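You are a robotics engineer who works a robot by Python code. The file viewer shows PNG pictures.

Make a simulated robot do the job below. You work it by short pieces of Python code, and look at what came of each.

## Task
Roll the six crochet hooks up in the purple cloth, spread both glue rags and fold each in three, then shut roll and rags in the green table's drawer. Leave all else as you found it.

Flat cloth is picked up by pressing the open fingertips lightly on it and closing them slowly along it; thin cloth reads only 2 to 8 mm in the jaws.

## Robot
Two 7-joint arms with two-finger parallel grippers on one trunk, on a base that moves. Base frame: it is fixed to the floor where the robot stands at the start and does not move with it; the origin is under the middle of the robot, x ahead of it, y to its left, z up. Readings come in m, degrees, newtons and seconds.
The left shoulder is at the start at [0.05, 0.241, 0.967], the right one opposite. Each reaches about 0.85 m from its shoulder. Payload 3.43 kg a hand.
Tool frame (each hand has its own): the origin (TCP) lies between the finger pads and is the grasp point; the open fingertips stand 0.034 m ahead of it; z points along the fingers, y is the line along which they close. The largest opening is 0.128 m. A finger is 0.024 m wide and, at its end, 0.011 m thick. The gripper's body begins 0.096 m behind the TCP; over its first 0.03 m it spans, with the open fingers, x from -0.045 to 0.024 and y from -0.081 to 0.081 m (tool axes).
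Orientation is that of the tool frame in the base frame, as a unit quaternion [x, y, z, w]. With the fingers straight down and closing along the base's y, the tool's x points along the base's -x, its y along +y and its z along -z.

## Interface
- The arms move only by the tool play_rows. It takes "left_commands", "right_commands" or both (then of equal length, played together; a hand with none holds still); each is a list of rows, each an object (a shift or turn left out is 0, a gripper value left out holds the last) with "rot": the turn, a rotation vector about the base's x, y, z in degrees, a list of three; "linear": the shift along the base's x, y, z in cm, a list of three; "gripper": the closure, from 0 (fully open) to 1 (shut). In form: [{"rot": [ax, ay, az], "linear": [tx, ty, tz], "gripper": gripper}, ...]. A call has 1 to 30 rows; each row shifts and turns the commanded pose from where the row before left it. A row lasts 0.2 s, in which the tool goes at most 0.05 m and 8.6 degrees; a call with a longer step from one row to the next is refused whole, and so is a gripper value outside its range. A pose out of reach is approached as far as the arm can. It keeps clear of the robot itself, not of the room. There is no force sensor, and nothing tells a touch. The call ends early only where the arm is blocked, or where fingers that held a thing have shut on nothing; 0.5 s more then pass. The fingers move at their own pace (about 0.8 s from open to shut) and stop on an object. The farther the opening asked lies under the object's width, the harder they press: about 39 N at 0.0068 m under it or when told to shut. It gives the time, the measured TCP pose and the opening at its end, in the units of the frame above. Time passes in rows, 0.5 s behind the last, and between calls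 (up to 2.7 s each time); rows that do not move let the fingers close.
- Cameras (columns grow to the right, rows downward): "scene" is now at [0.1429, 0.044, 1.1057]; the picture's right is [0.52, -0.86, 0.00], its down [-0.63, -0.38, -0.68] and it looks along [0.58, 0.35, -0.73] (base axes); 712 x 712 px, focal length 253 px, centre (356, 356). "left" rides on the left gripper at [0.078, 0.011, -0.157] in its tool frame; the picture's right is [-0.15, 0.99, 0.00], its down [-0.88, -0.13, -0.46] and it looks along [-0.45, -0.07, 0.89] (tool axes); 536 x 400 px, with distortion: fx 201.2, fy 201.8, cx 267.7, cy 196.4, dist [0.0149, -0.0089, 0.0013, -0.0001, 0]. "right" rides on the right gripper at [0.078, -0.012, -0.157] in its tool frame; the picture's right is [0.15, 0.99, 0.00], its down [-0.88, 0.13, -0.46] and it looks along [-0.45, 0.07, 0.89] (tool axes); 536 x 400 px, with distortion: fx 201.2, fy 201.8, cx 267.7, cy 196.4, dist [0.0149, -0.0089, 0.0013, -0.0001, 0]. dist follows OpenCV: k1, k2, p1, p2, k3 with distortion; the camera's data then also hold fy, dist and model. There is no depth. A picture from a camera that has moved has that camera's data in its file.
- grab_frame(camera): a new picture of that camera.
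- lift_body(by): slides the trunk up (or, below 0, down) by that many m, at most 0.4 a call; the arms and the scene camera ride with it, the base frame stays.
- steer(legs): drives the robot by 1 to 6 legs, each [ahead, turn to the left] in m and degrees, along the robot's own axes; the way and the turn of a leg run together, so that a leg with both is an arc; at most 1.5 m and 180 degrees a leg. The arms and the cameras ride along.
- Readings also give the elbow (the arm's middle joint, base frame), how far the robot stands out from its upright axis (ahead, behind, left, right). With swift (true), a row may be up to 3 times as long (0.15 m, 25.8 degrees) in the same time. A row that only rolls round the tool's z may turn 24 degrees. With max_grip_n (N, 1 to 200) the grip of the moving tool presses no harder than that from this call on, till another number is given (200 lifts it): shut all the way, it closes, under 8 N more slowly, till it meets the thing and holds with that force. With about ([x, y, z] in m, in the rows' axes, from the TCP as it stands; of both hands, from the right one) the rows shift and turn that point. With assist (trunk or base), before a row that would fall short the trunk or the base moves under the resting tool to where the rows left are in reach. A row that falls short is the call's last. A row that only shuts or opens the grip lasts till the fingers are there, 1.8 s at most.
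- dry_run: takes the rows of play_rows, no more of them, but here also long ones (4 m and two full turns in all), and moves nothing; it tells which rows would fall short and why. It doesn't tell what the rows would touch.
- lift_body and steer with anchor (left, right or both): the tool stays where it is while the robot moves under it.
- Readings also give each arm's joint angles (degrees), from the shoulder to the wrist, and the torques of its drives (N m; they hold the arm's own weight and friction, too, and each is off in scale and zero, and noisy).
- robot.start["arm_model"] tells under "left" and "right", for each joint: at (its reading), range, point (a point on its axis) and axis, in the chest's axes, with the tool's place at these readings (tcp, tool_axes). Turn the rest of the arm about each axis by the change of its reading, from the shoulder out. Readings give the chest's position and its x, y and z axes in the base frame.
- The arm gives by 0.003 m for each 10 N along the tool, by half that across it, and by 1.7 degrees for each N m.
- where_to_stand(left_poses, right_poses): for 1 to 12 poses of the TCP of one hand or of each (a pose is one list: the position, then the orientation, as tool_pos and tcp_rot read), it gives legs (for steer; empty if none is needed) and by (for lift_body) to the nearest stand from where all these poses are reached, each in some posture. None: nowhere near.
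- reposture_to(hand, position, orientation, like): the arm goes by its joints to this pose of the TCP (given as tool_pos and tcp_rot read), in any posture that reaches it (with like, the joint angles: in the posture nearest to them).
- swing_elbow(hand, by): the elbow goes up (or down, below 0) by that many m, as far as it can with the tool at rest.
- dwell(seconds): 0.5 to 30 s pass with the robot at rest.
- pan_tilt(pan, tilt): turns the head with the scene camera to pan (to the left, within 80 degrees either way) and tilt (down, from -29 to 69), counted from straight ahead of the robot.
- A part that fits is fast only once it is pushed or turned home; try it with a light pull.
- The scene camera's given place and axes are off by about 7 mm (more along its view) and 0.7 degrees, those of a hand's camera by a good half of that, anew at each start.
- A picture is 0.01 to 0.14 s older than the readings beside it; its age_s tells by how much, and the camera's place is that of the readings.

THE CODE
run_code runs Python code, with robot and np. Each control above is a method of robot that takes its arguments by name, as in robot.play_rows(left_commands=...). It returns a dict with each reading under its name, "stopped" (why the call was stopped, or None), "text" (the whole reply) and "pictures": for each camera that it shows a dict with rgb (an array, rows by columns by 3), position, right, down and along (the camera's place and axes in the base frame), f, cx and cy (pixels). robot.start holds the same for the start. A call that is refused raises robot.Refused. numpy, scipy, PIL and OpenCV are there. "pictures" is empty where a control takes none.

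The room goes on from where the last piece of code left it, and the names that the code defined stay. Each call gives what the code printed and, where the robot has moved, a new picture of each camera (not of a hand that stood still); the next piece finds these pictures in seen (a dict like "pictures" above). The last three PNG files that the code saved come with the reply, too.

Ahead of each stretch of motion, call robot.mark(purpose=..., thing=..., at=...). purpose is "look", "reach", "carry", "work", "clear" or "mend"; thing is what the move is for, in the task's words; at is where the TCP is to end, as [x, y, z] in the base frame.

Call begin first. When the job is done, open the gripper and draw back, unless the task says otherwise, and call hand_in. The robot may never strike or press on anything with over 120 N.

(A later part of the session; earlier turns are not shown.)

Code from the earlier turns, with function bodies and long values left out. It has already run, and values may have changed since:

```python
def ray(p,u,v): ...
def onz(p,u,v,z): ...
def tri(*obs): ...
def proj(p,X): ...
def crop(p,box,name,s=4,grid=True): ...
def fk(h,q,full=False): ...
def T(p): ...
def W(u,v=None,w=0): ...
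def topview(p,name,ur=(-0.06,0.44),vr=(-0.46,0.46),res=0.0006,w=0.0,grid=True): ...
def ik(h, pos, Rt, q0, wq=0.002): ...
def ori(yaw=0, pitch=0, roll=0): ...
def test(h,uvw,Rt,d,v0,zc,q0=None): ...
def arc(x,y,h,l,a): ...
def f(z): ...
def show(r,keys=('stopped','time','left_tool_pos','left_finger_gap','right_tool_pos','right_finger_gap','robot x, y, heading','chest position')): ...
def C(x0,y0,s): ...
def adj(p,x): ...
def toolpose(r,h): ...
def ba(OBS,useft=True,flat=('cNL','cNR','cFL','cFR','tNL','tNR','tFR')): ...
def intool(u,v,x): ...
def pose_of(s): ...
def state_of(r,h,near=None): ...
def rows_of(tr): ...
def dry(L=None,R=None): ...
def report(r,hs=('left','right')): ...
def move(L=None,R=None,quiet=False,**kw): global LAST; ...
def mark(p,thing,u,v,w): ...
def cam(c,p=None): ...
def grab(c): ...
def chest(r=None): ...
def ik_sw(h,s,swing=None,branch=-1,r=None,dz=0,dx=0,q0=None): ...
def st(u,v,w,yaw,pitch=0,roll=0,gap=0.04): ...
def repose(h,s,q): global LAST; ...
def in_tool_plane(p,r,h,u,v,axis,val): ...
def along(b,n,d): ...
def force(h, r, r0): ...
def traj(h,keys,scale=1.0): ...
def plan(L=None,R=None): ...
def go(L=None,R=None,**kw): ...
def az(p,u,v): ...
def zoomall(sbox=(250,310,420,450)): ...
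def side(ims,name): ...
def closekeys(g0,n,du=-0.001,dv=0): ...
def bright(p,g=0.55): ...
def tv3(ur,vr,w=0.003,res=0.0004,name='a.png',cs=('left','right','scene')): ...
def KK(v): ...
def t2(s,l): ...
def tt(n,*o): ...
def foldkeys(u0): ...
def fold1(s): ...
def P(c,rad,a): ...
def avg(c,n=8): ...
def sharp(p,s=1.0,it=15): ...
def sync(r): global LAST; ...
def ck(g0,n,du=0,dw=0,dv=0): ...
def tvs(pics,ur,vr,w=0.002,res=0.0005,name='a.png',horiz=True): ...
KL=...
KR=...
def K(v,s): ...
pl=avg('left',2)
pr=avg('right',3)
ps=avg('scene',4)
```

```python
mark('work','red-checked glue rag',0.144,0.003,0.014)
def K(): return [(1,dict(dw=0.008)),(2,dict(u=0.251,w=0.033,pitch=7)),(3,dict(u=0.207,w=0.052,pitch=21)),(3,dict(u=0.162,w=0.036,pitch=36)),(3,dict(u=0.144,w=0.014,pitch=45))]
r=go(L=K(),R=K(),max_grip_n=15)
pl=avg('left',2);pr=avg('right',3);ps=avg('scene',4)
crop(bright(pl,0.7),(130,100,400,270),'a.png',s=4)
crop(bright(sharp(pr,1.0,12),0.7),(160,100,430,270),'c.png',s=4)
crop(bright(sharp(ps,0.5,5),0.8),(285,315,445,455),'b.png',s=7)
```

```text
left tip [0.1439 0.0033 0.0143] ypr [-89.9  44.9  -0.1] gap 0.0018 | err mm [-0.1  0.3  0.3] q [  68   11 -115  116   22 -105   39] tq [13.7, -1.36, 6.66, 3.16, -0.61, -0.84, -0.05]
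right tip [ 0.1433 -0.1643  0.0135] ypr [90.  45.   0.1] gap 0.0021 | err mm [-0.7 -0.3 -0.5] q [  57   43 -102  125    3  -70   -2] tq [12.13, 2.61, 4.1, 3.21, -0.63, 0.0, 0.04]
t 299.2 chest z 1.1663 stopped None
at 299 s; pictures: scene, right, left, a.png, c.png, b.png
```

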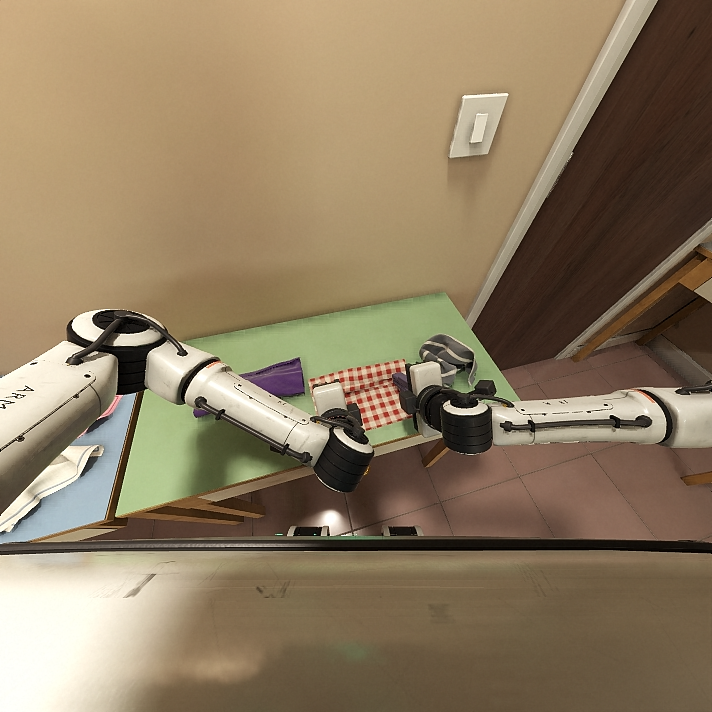

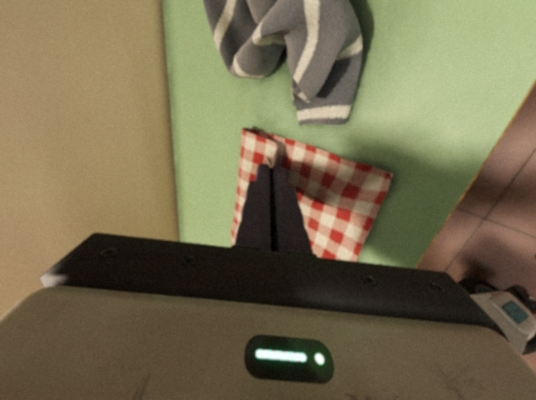

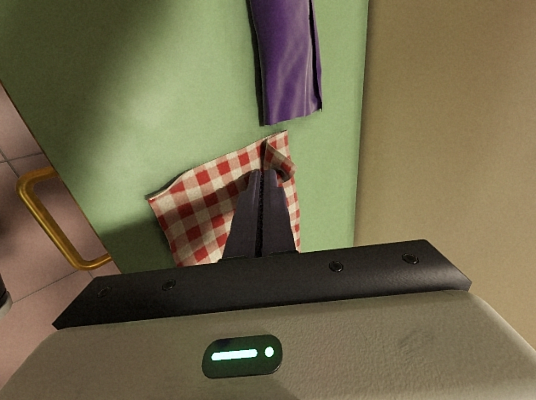

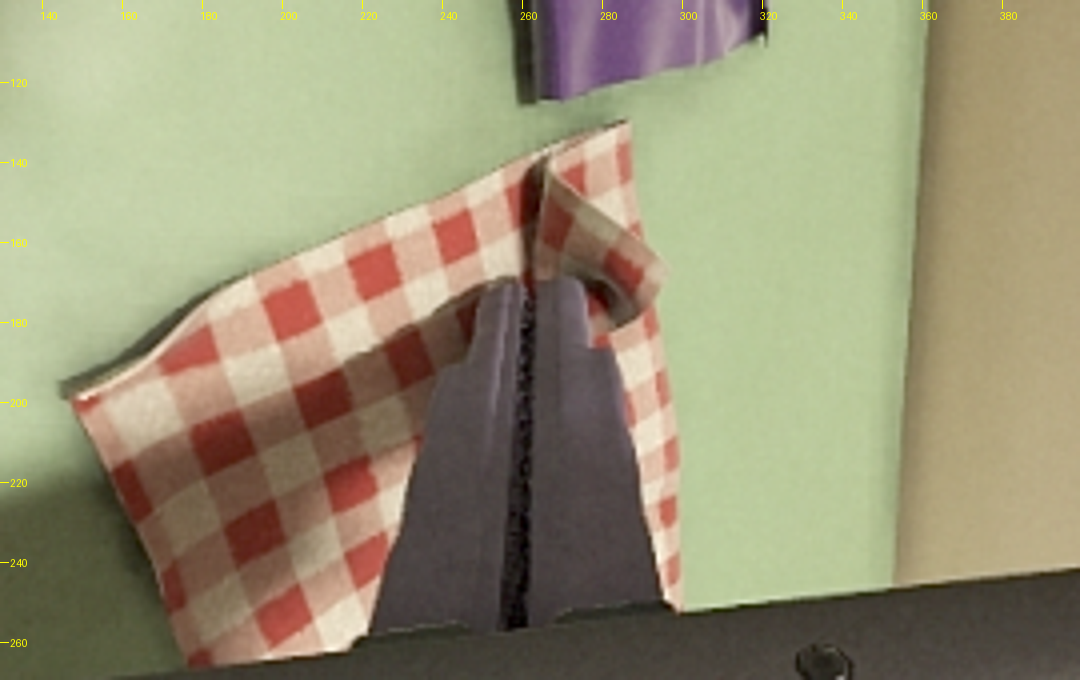

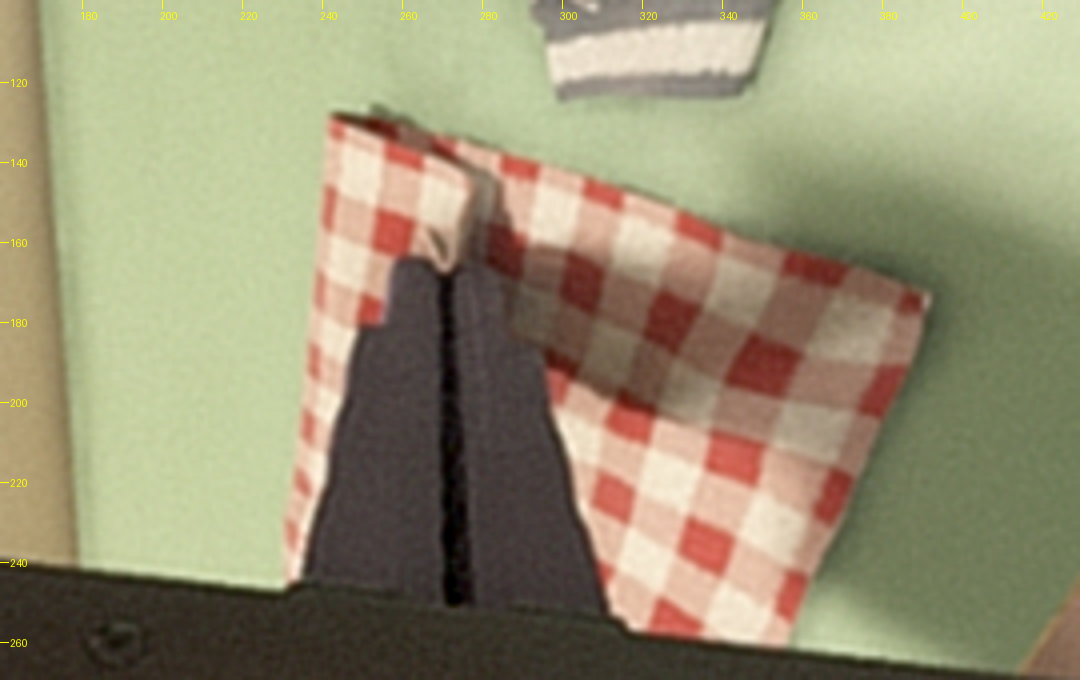

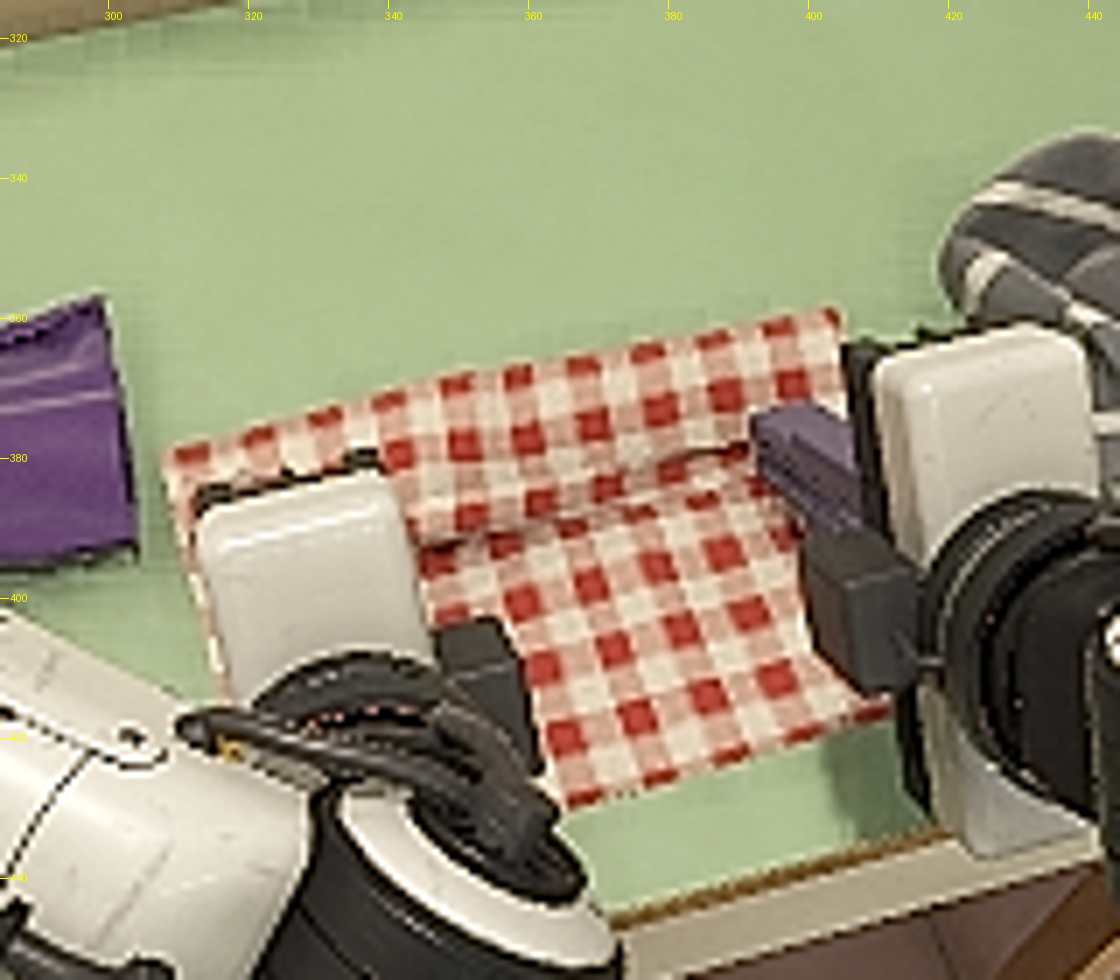

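```python
mark('clear','red-checked glue rag',0.09,0.003,0.05)
def K(): return [(2,dict(gap=0.015,dw=0.001)),(1,dict(du=-0.001)),(2,dict(du=-0.022,dw=0.008)),(6,dict(u=0.09,w=0.055,pitch=0,gap=0.024))]
r=go(L=K(),R=K(),max_grip_n=15)
pl=avg('left',2);pr=avg('right',3);ps=avg('scene',4)
crop(bright(pl,0.7),(180,100,430,270),'a.png',s=5)
crop(bright(sharp(pr,1.0,12),0.7),(110,100,360,270),'c.png',s=5)
crop(bright(sharp(ps,0.5,5),0.8),(285,335,445,455),'b.png',s=7)
```

```text
left tip [0.0901 0.003  0.0549] ypr [-90.2  -0.1  -0.1] gap 0.0247 | err mm [ 0.1 -0.  -0.1] q [ 70  24 -86 112  72 -92  12] tq [16.32, -1.38, 8.15, 2.14, -0.2, -0.1, -0.03]
right tip [ 0.0896 -0.1644  0.0553] ypr [90.   0.1 -0.1] gap 0.0226 | err mm [-0.4 -0.4  0.3] q [ 75  34 -90 109  76 -87 -29] tq [15.07, 1.06, 4.89, 1.93, -0.17, 0.17, 0.14]
t 303.2 chest z 1.1668 stopped None
at 303 s; pictures: scene, right, left, a.png, c.png, b.png
```

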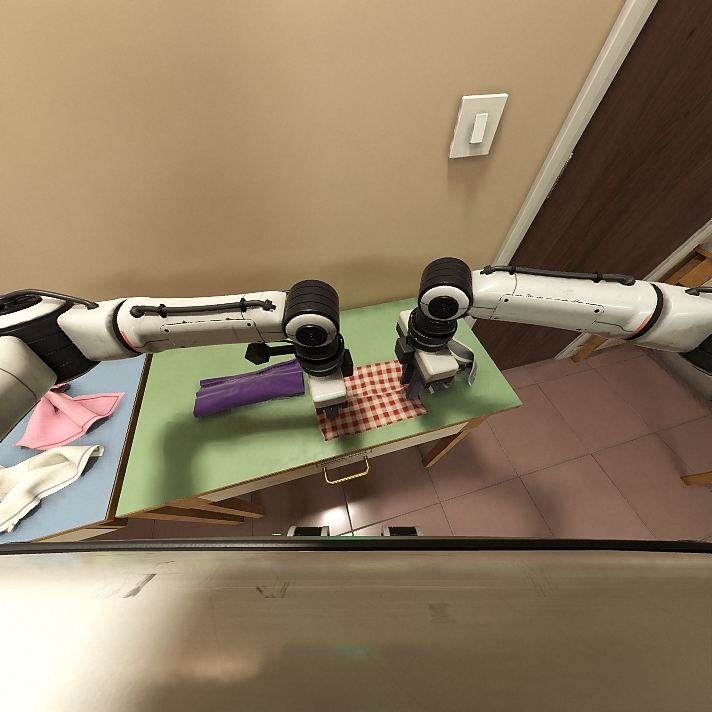

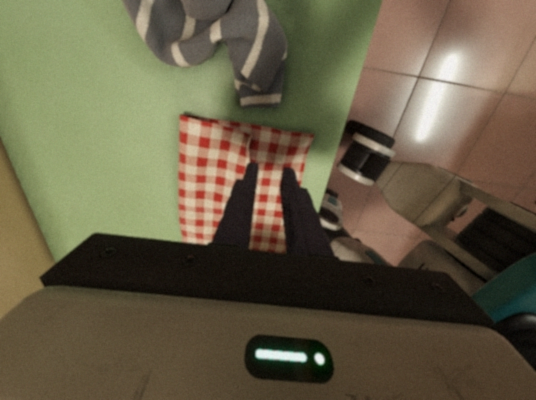

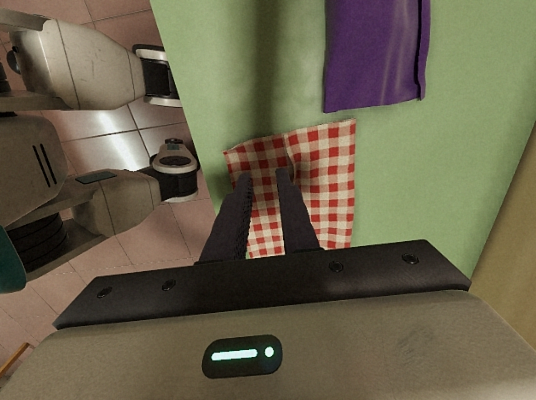

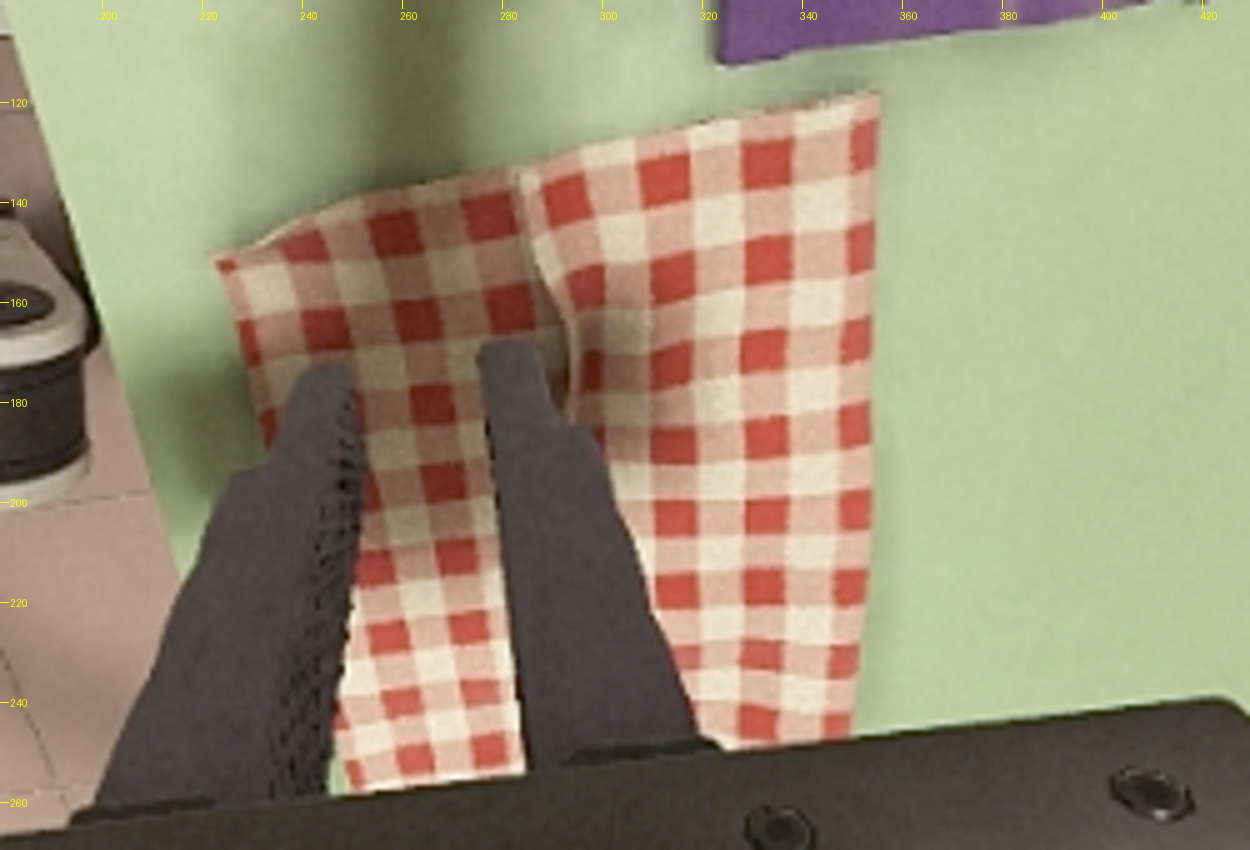

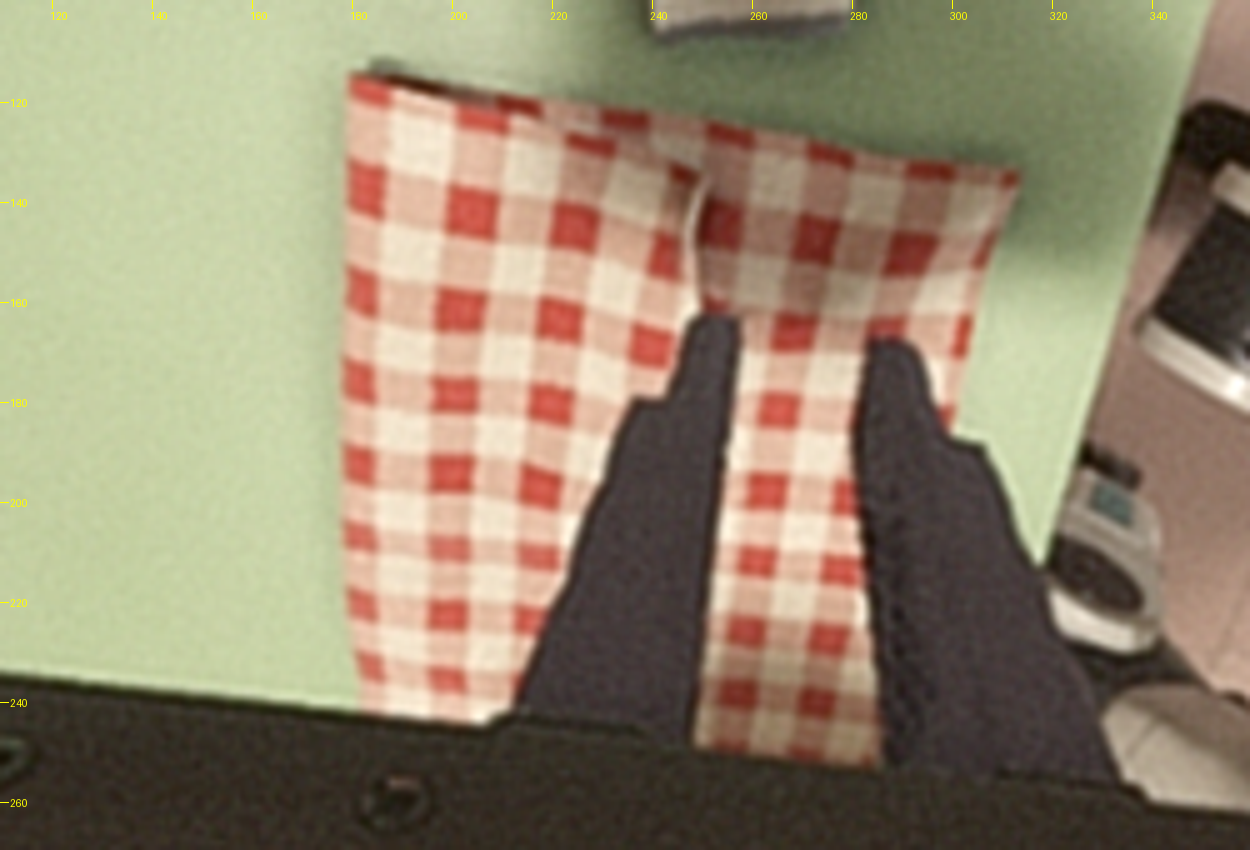

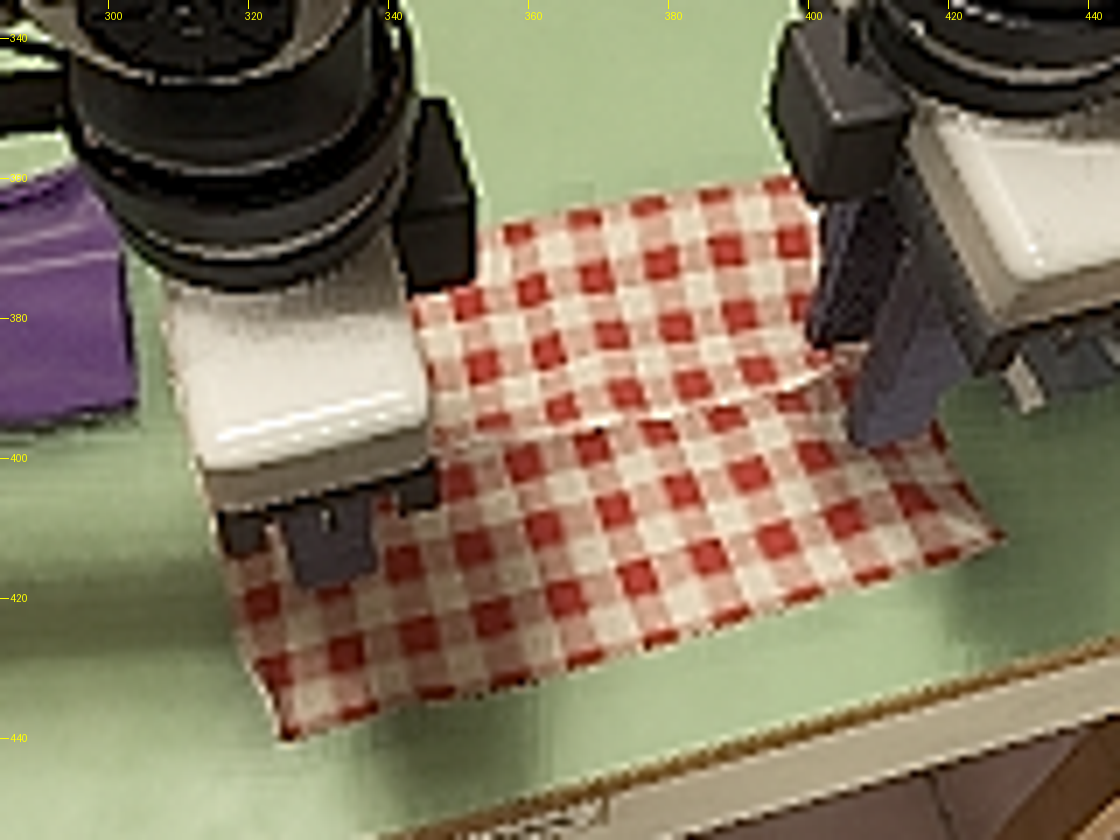

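```python
tvs([bright(pl,0.8),bright(sharp(pr,1.0,12),0.8),bright(sharp(ps,0.5,5),0.8)],(0.02,0.23),(-0.23,0.06),res=0.0004,horiz=False,w=0.003)
```

```text
at 303 s; pictures: a.png
```

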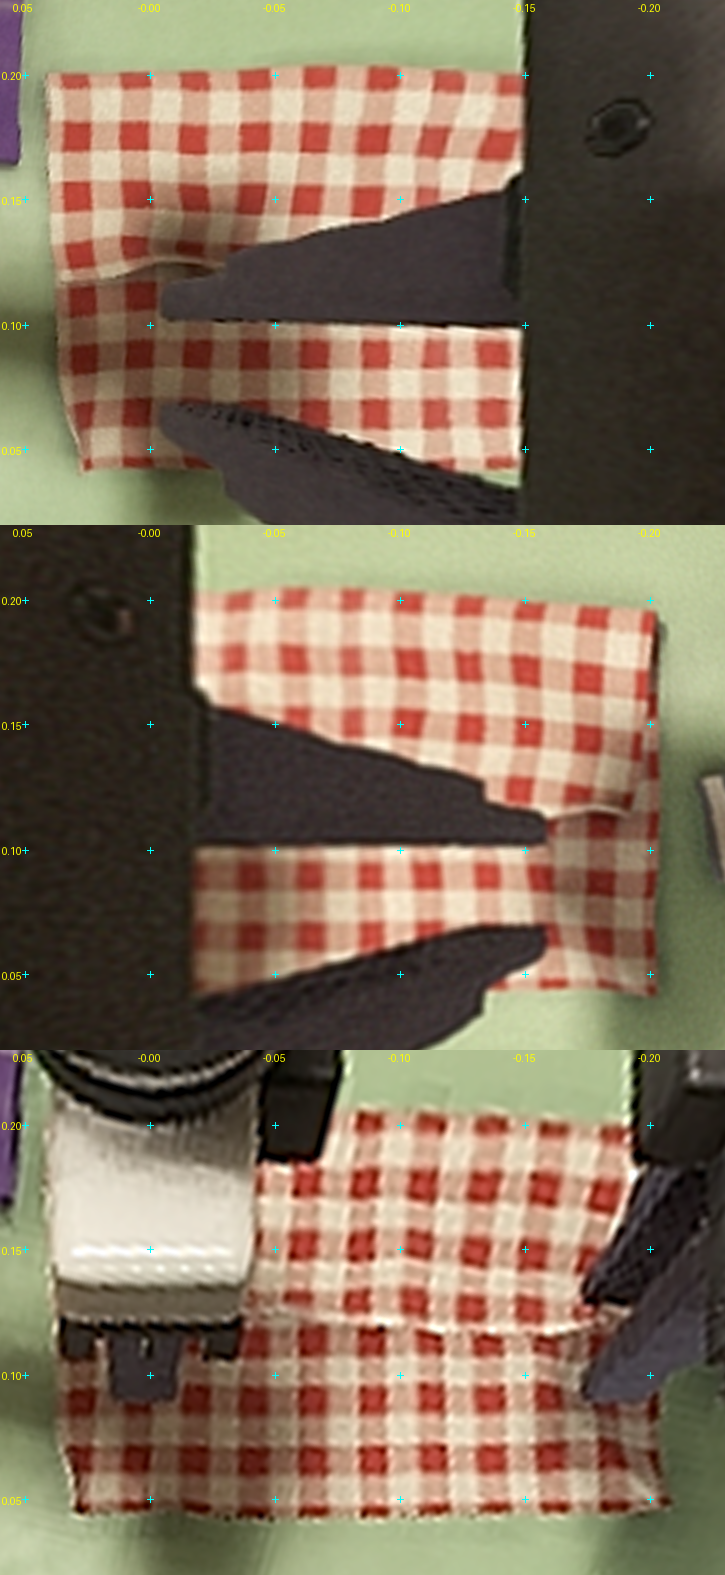

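```python
mark('reach','red-checked glue rag',0.059,0.0,-0.001)
r=go(L=[(2,dict(u=0.053,v=0.0,w=0.028,gap=0.022)),(3,dict(u=0.051,w=-0.0006))]+ck(0.022,6,0.0014),
     R=[(2,dict(u=0.053,v=-0.166,w=0.028,gap=0.022)),(3,dict(u=0.0515,w=-0.0008))]+ck(0.022,6,0.0014),max_grip_n=15)
pl=avg('left',2);pr=avg('right',3)
crop(bright(pl,0.7),(180,100,430,270),'a.png',s=4)
crop(bright(sharp(pr,1.0,12),0.7),(110,100,360,270),'c.png',s=4)
def K(s): return [(1,dict(dw=0.008)),(2,dict(u=0.072,w=0.031,pitch=-4)),(3,dict(u=0.112,w=0.048,pitch=-13)),(3,dict(u=0.150-s,w=0.034,pitch=-22)),(3,dict(u=0.166-s,w=0.013,pitch=-27))]
dry(L=K(0),R=K(0.005))
```

```text
left tip [ 0.0584 -0.0007  0.0014] ypr [-89.8  -0.1  -0.2] gap 0.0021 | err mm [-1.  -0.7  2. ] q [ 64  22 -92 112  64 -88  16] tq [14.38, -0.54, 6.25, 1.3, -0.48, -0.23, -0.09]
right tip [ 0.0603 -0.1663  0.0033] ypr [90.1  0.4  0.2] gap 0.0018 | err mm [ 0.4 -0.3  4.1] q [ 69  36 -93 112  68 -82 -27] tq [10.36, 1.0, 2.99, 1.84, -0.05, 0.34, 0.1]
t 306.1 chest z 1.1669 stopped None
12 rows: every row is in reach
at 306 s; pictures: scene, right, left, a.png, c.png
```

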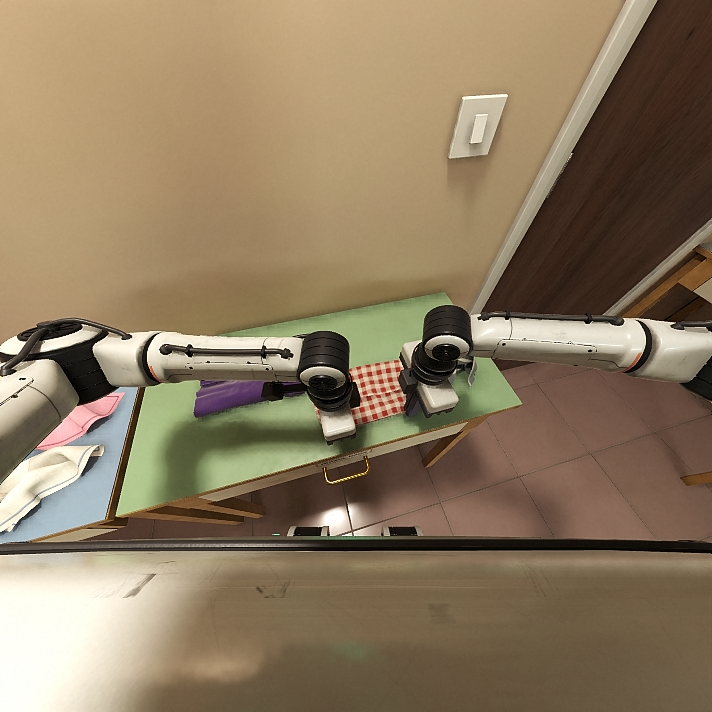

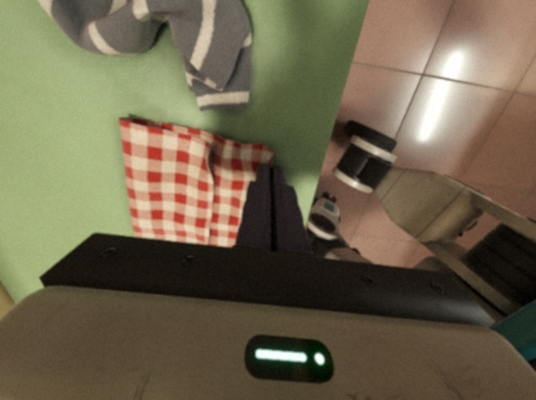

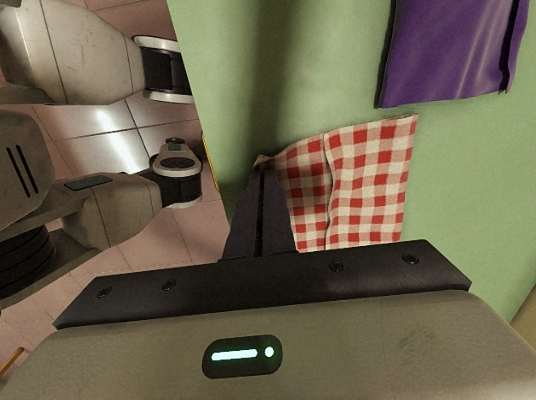

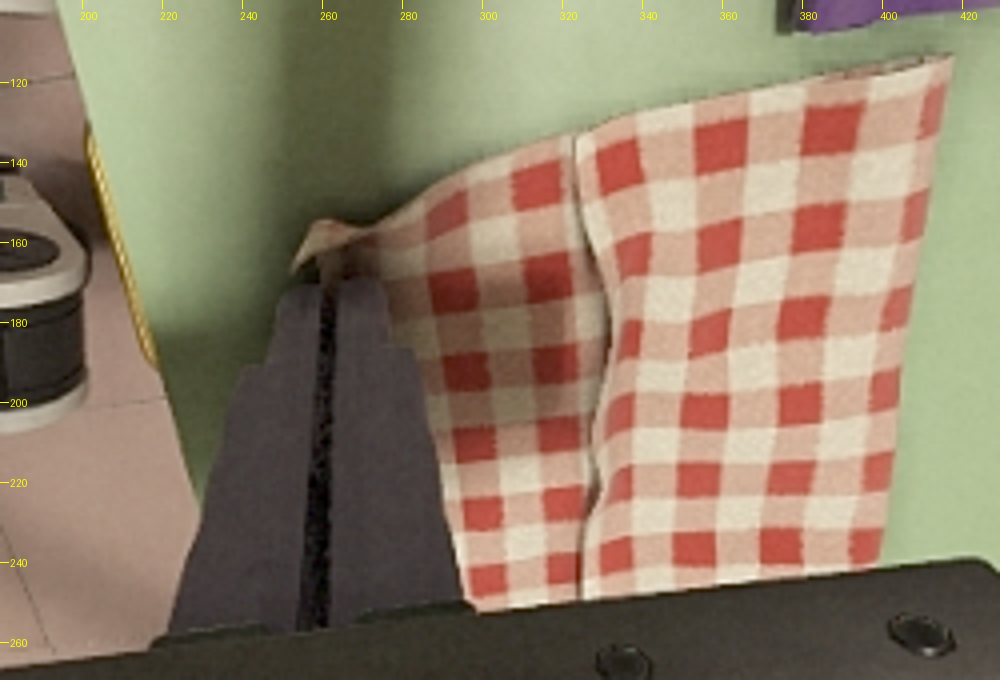

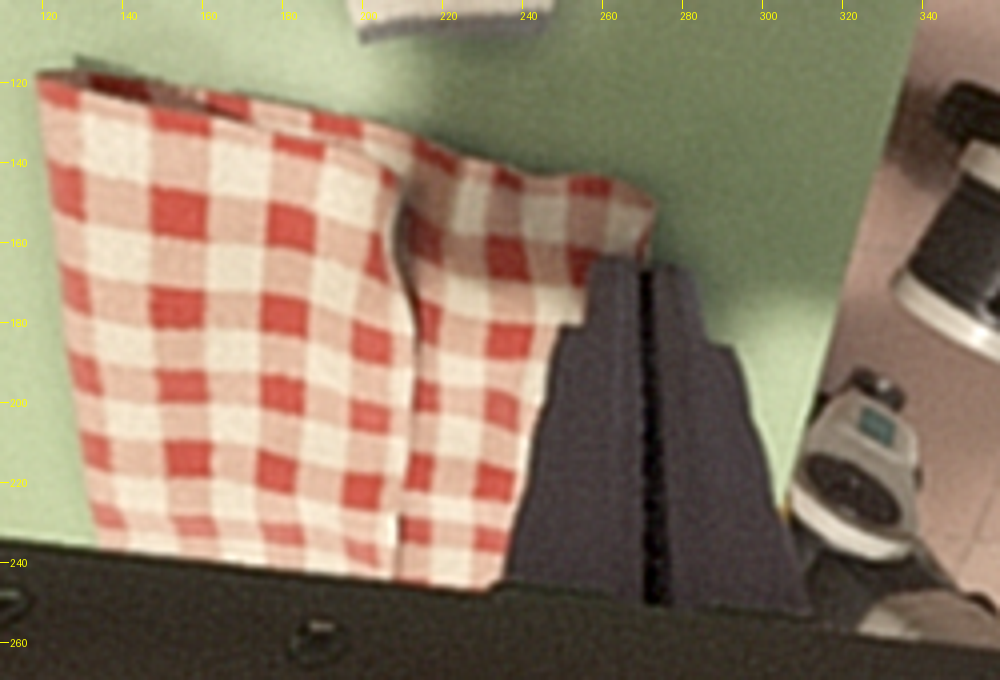

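```python
mark('work','red-checked glue rag',0.166,0.0,0.013)
r=go(L=K(0),R=K(0.004),max_grip_n=15)
pl=avg('left',2);pr=avg('right',3);ps=avg('scene',4)
crop(bright(pl,0.7),(150,100,400,270),'a.png',s=4)
crop(bright(sharp(pr,1.0,12),0.7),(150,100,400,270),'c.png',s=4)
crop(bright(sharp(ps,0.5,5),0.8),(285,335,445,455),'b.png',s=7)
```

```text
left tip [ 0.166  -0.0002  0.0136] ypr [-90.2 -26.9   0.1] gap 0.0021 | err mm [-0.  -0.2  0.6] q [ 67  14 -80  60  92 -96 -30] tq [20.33, -0.59, 6.62, 2.22, 0.12, -0.53, 0.0]
right tip [ 0.1617 -0.1661  0.0131] ypr [ 89.8 -26.7  -0.1] gap 0.0018 | err mm [-0.3 -0.1  0.1] q [  73    1  -90   38   90 -102  -67] tq [20.43, 0.26, 3.08, 1.28, -0.13, -0.26, 0.17]
t 309.1 chest z 1.1668 stopped None
at 309 s; pictures: scene, right, left, a.png, c.png, b.png
```

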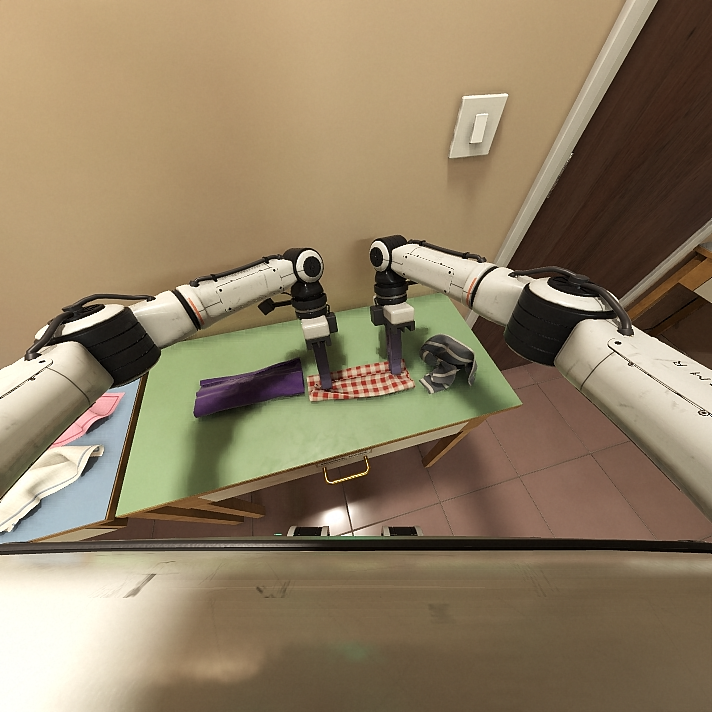

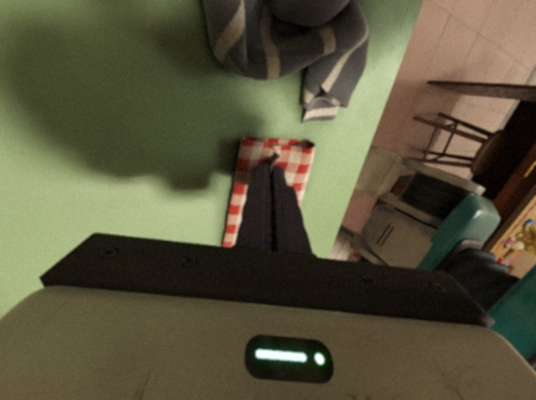

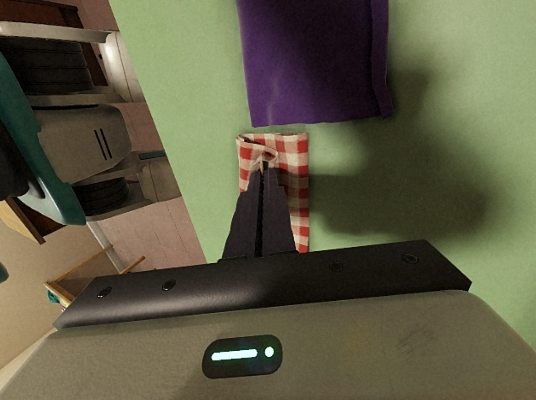

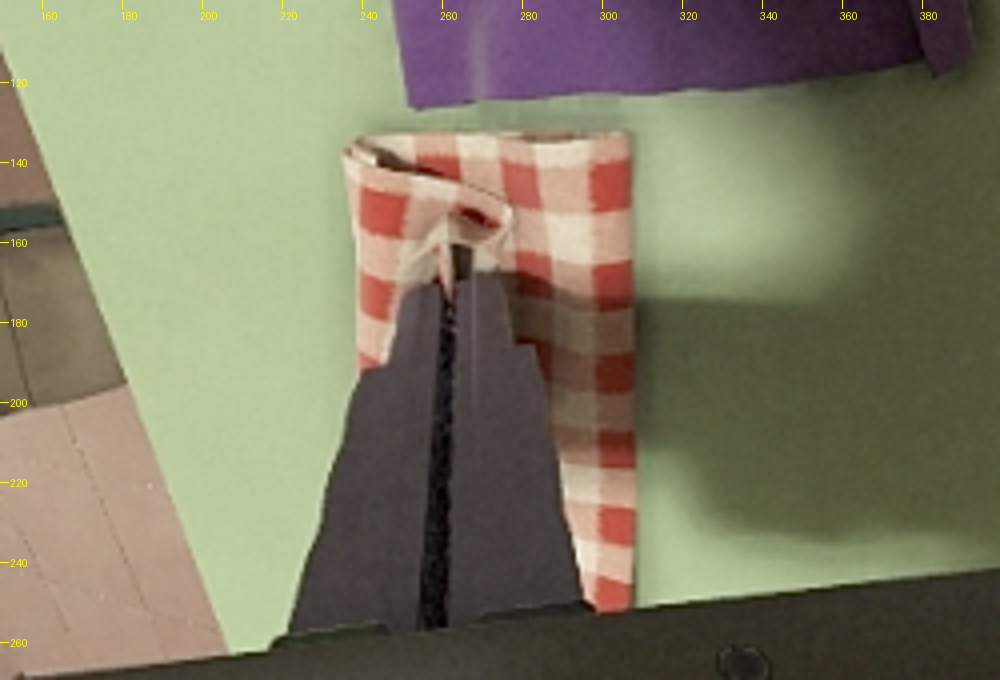

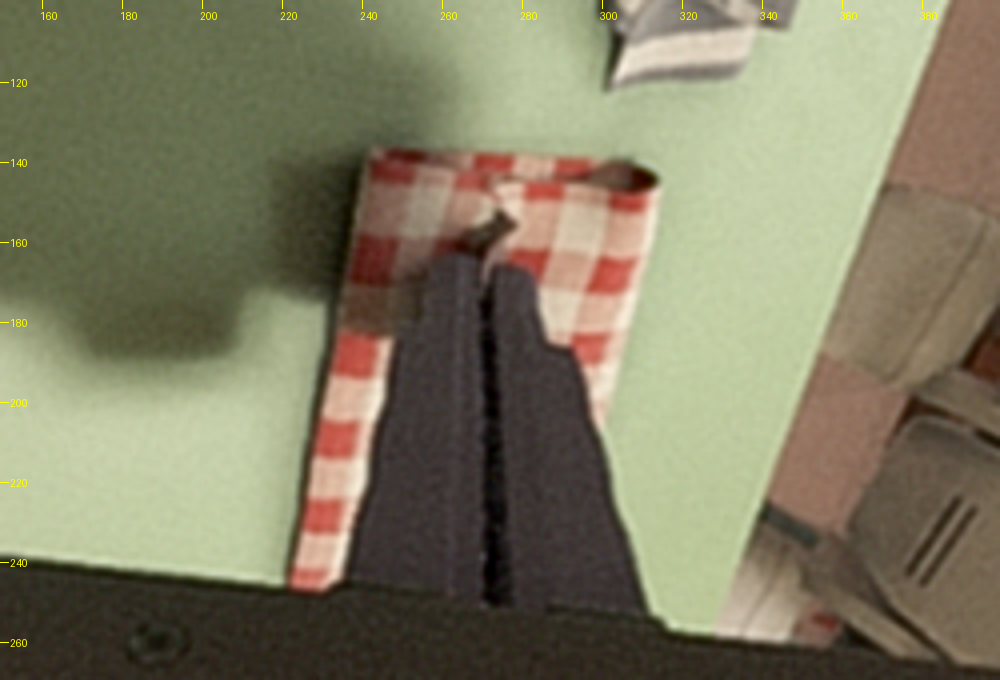

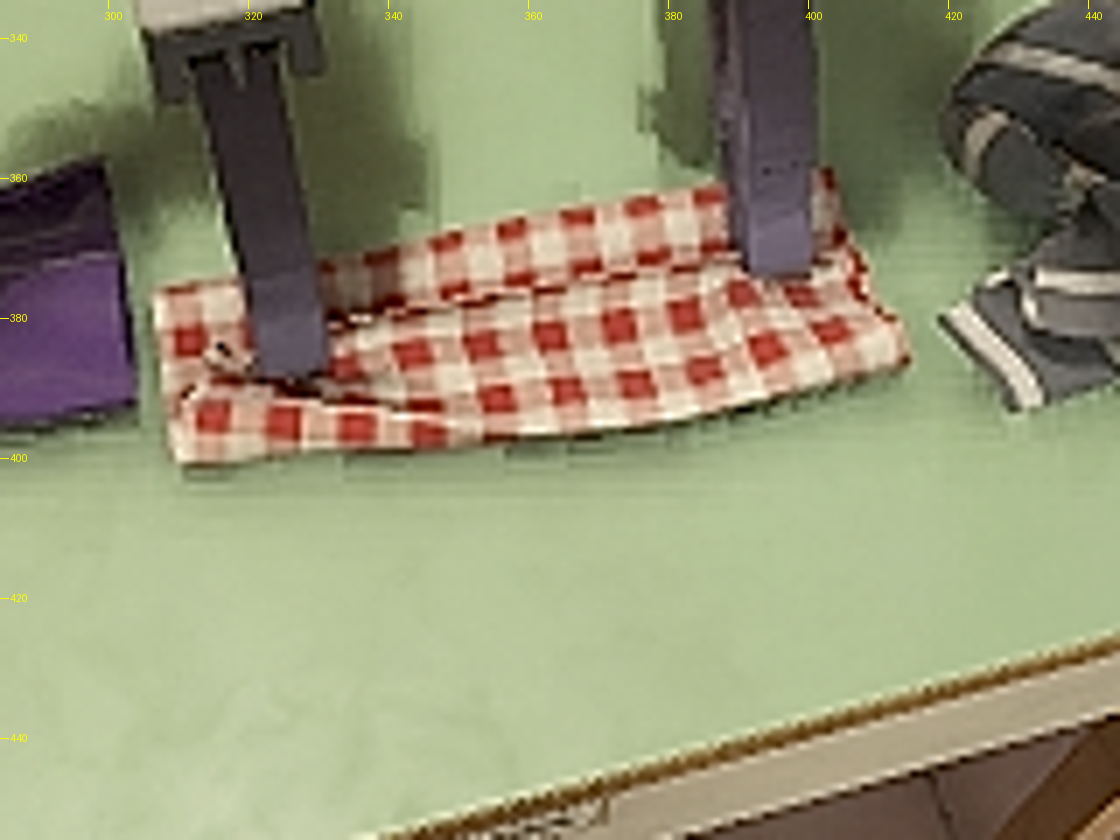

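```python
cb=C(285,335,7);ca=C(150,100,4)
for n,x in dict(nl=(185,465),n1=(400,447),n2=(640,430),nr=(908,362),fl=(155,290),f1=(450,232),fr=(830,170),e1=(450,305),e2=(650,275)).items(): print(n,T(onz(ps,*cb(*x),0.756)).round(4),T(onz(ps,*cb(*x),0.765)).round(4))
tt('red top left',(ps,*cb(213,415)),(pl,*ca(383,210)))
tt('red top left2',(ps,*cb(283,425)),(pl,*ca(378,298)))
tt('near-left hinge',(ps,*cb(183,463)),(pl,*ca(345,152)))
tt('near-right hinge',(ps,*cb(908,360)),(pr,*ca(658,183)))
```

```text
nl [0.141  0.0432 0.006 ] [0.1365 0.0427 0.015 ]
n1 [ 0.1289 -0.0264  0.006 ] [ 0.1246 -0.0258  0.015 ]
n2 [ 0.1141 -0.105   0.006 ] [ 0.11  -0.103  0.015]
nr [ 0.1145 -0.2014  0.006 ] [ 0.1105 -0.1978  0.015 ]
fl [0.2097 0.0423 0.006 ] [0.204  0.0418 0.015 ]
f1 [ 0.2062 -0.0633  0.006 ] [ 0.2006 -0.062   0.015 ]
fr [ 0.1961 -0.2049  0.006 ] [ 0.1906 -0.2012  0.015 ]
e1 [ 0.177  -0.0558  0.006 ] [ 0.1719 -0.0547  0.015 ]
e2 [ 0.1705 -0.1269  0.006 ] [ 0.1655 -0.1246  0.015 ]
red top left [0.1511 0.0307 0.0163] [0.0001, 0.0001]
red top left2 [0.1428 0.0081 0.0151] [0.0014, 0.0014]
near-left hinge [0.1394 0.0437 0.0107] [0.0003, 0.0003]
near-right hinge [ 0.1124 -0.198   0.013 ] [0.0009, 0.0009]
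at 309 s; pictures: none, as the robot has not moved
```

```python
mark('clear','red-checked glue rag',0.17,0.005,0.06)
def K(v): return [(2,dict(gap=0.015,dw=0.001)),(1,dict(du=0.001)),(2,dict(du=0.018,dw=0.014)),(4,dict(u=0.17,v=v,w=0.065,pitch=0,gap=0.05))]
r=go(L=K(0.005),R=K(-0.166),max_grip_n=15)
pl=avg('left',2);pr=avg('right',3);ps=avg('scene',4)
crop(bright(pl,0.7),(170,100,370,270),'a.png',s=5)
crop(bright(sharp(pr,1.0,12),0.7),(170,100,370,270),'c.png',s=5)
crop(bright(sharp(ps,0.5,5),0.8),(295,345,435,415),'b.png',s=9)
```

```text
left tip [0.17   0.0048 0.0658] ypr [-89.9   0.2  -0.3] gap 0.0502 | err mm [-0.  -0.2  0.8] q [ 74  25 -84  99  75 -91  -2] tq [18.88, -1.37, 9.34, 1.27, -0.05, -0.13, -0.09]
right tip [ 0.1701 -0.1663  0.066 ] ypr [90.1  0.3  0.2] gap 0.0497 | err mm [ 0.1 -0.3  1. ] q [ 78  26 -89  90  80 -86 -40] tq [16.82, -0.25, 5.21, 1.17, -0.04, 0.04, 0.04]
t 316.9 chest z 1.1658 stopped None
at 317 s; pictures: scene, right, left, a.png, c.png, b.png
```

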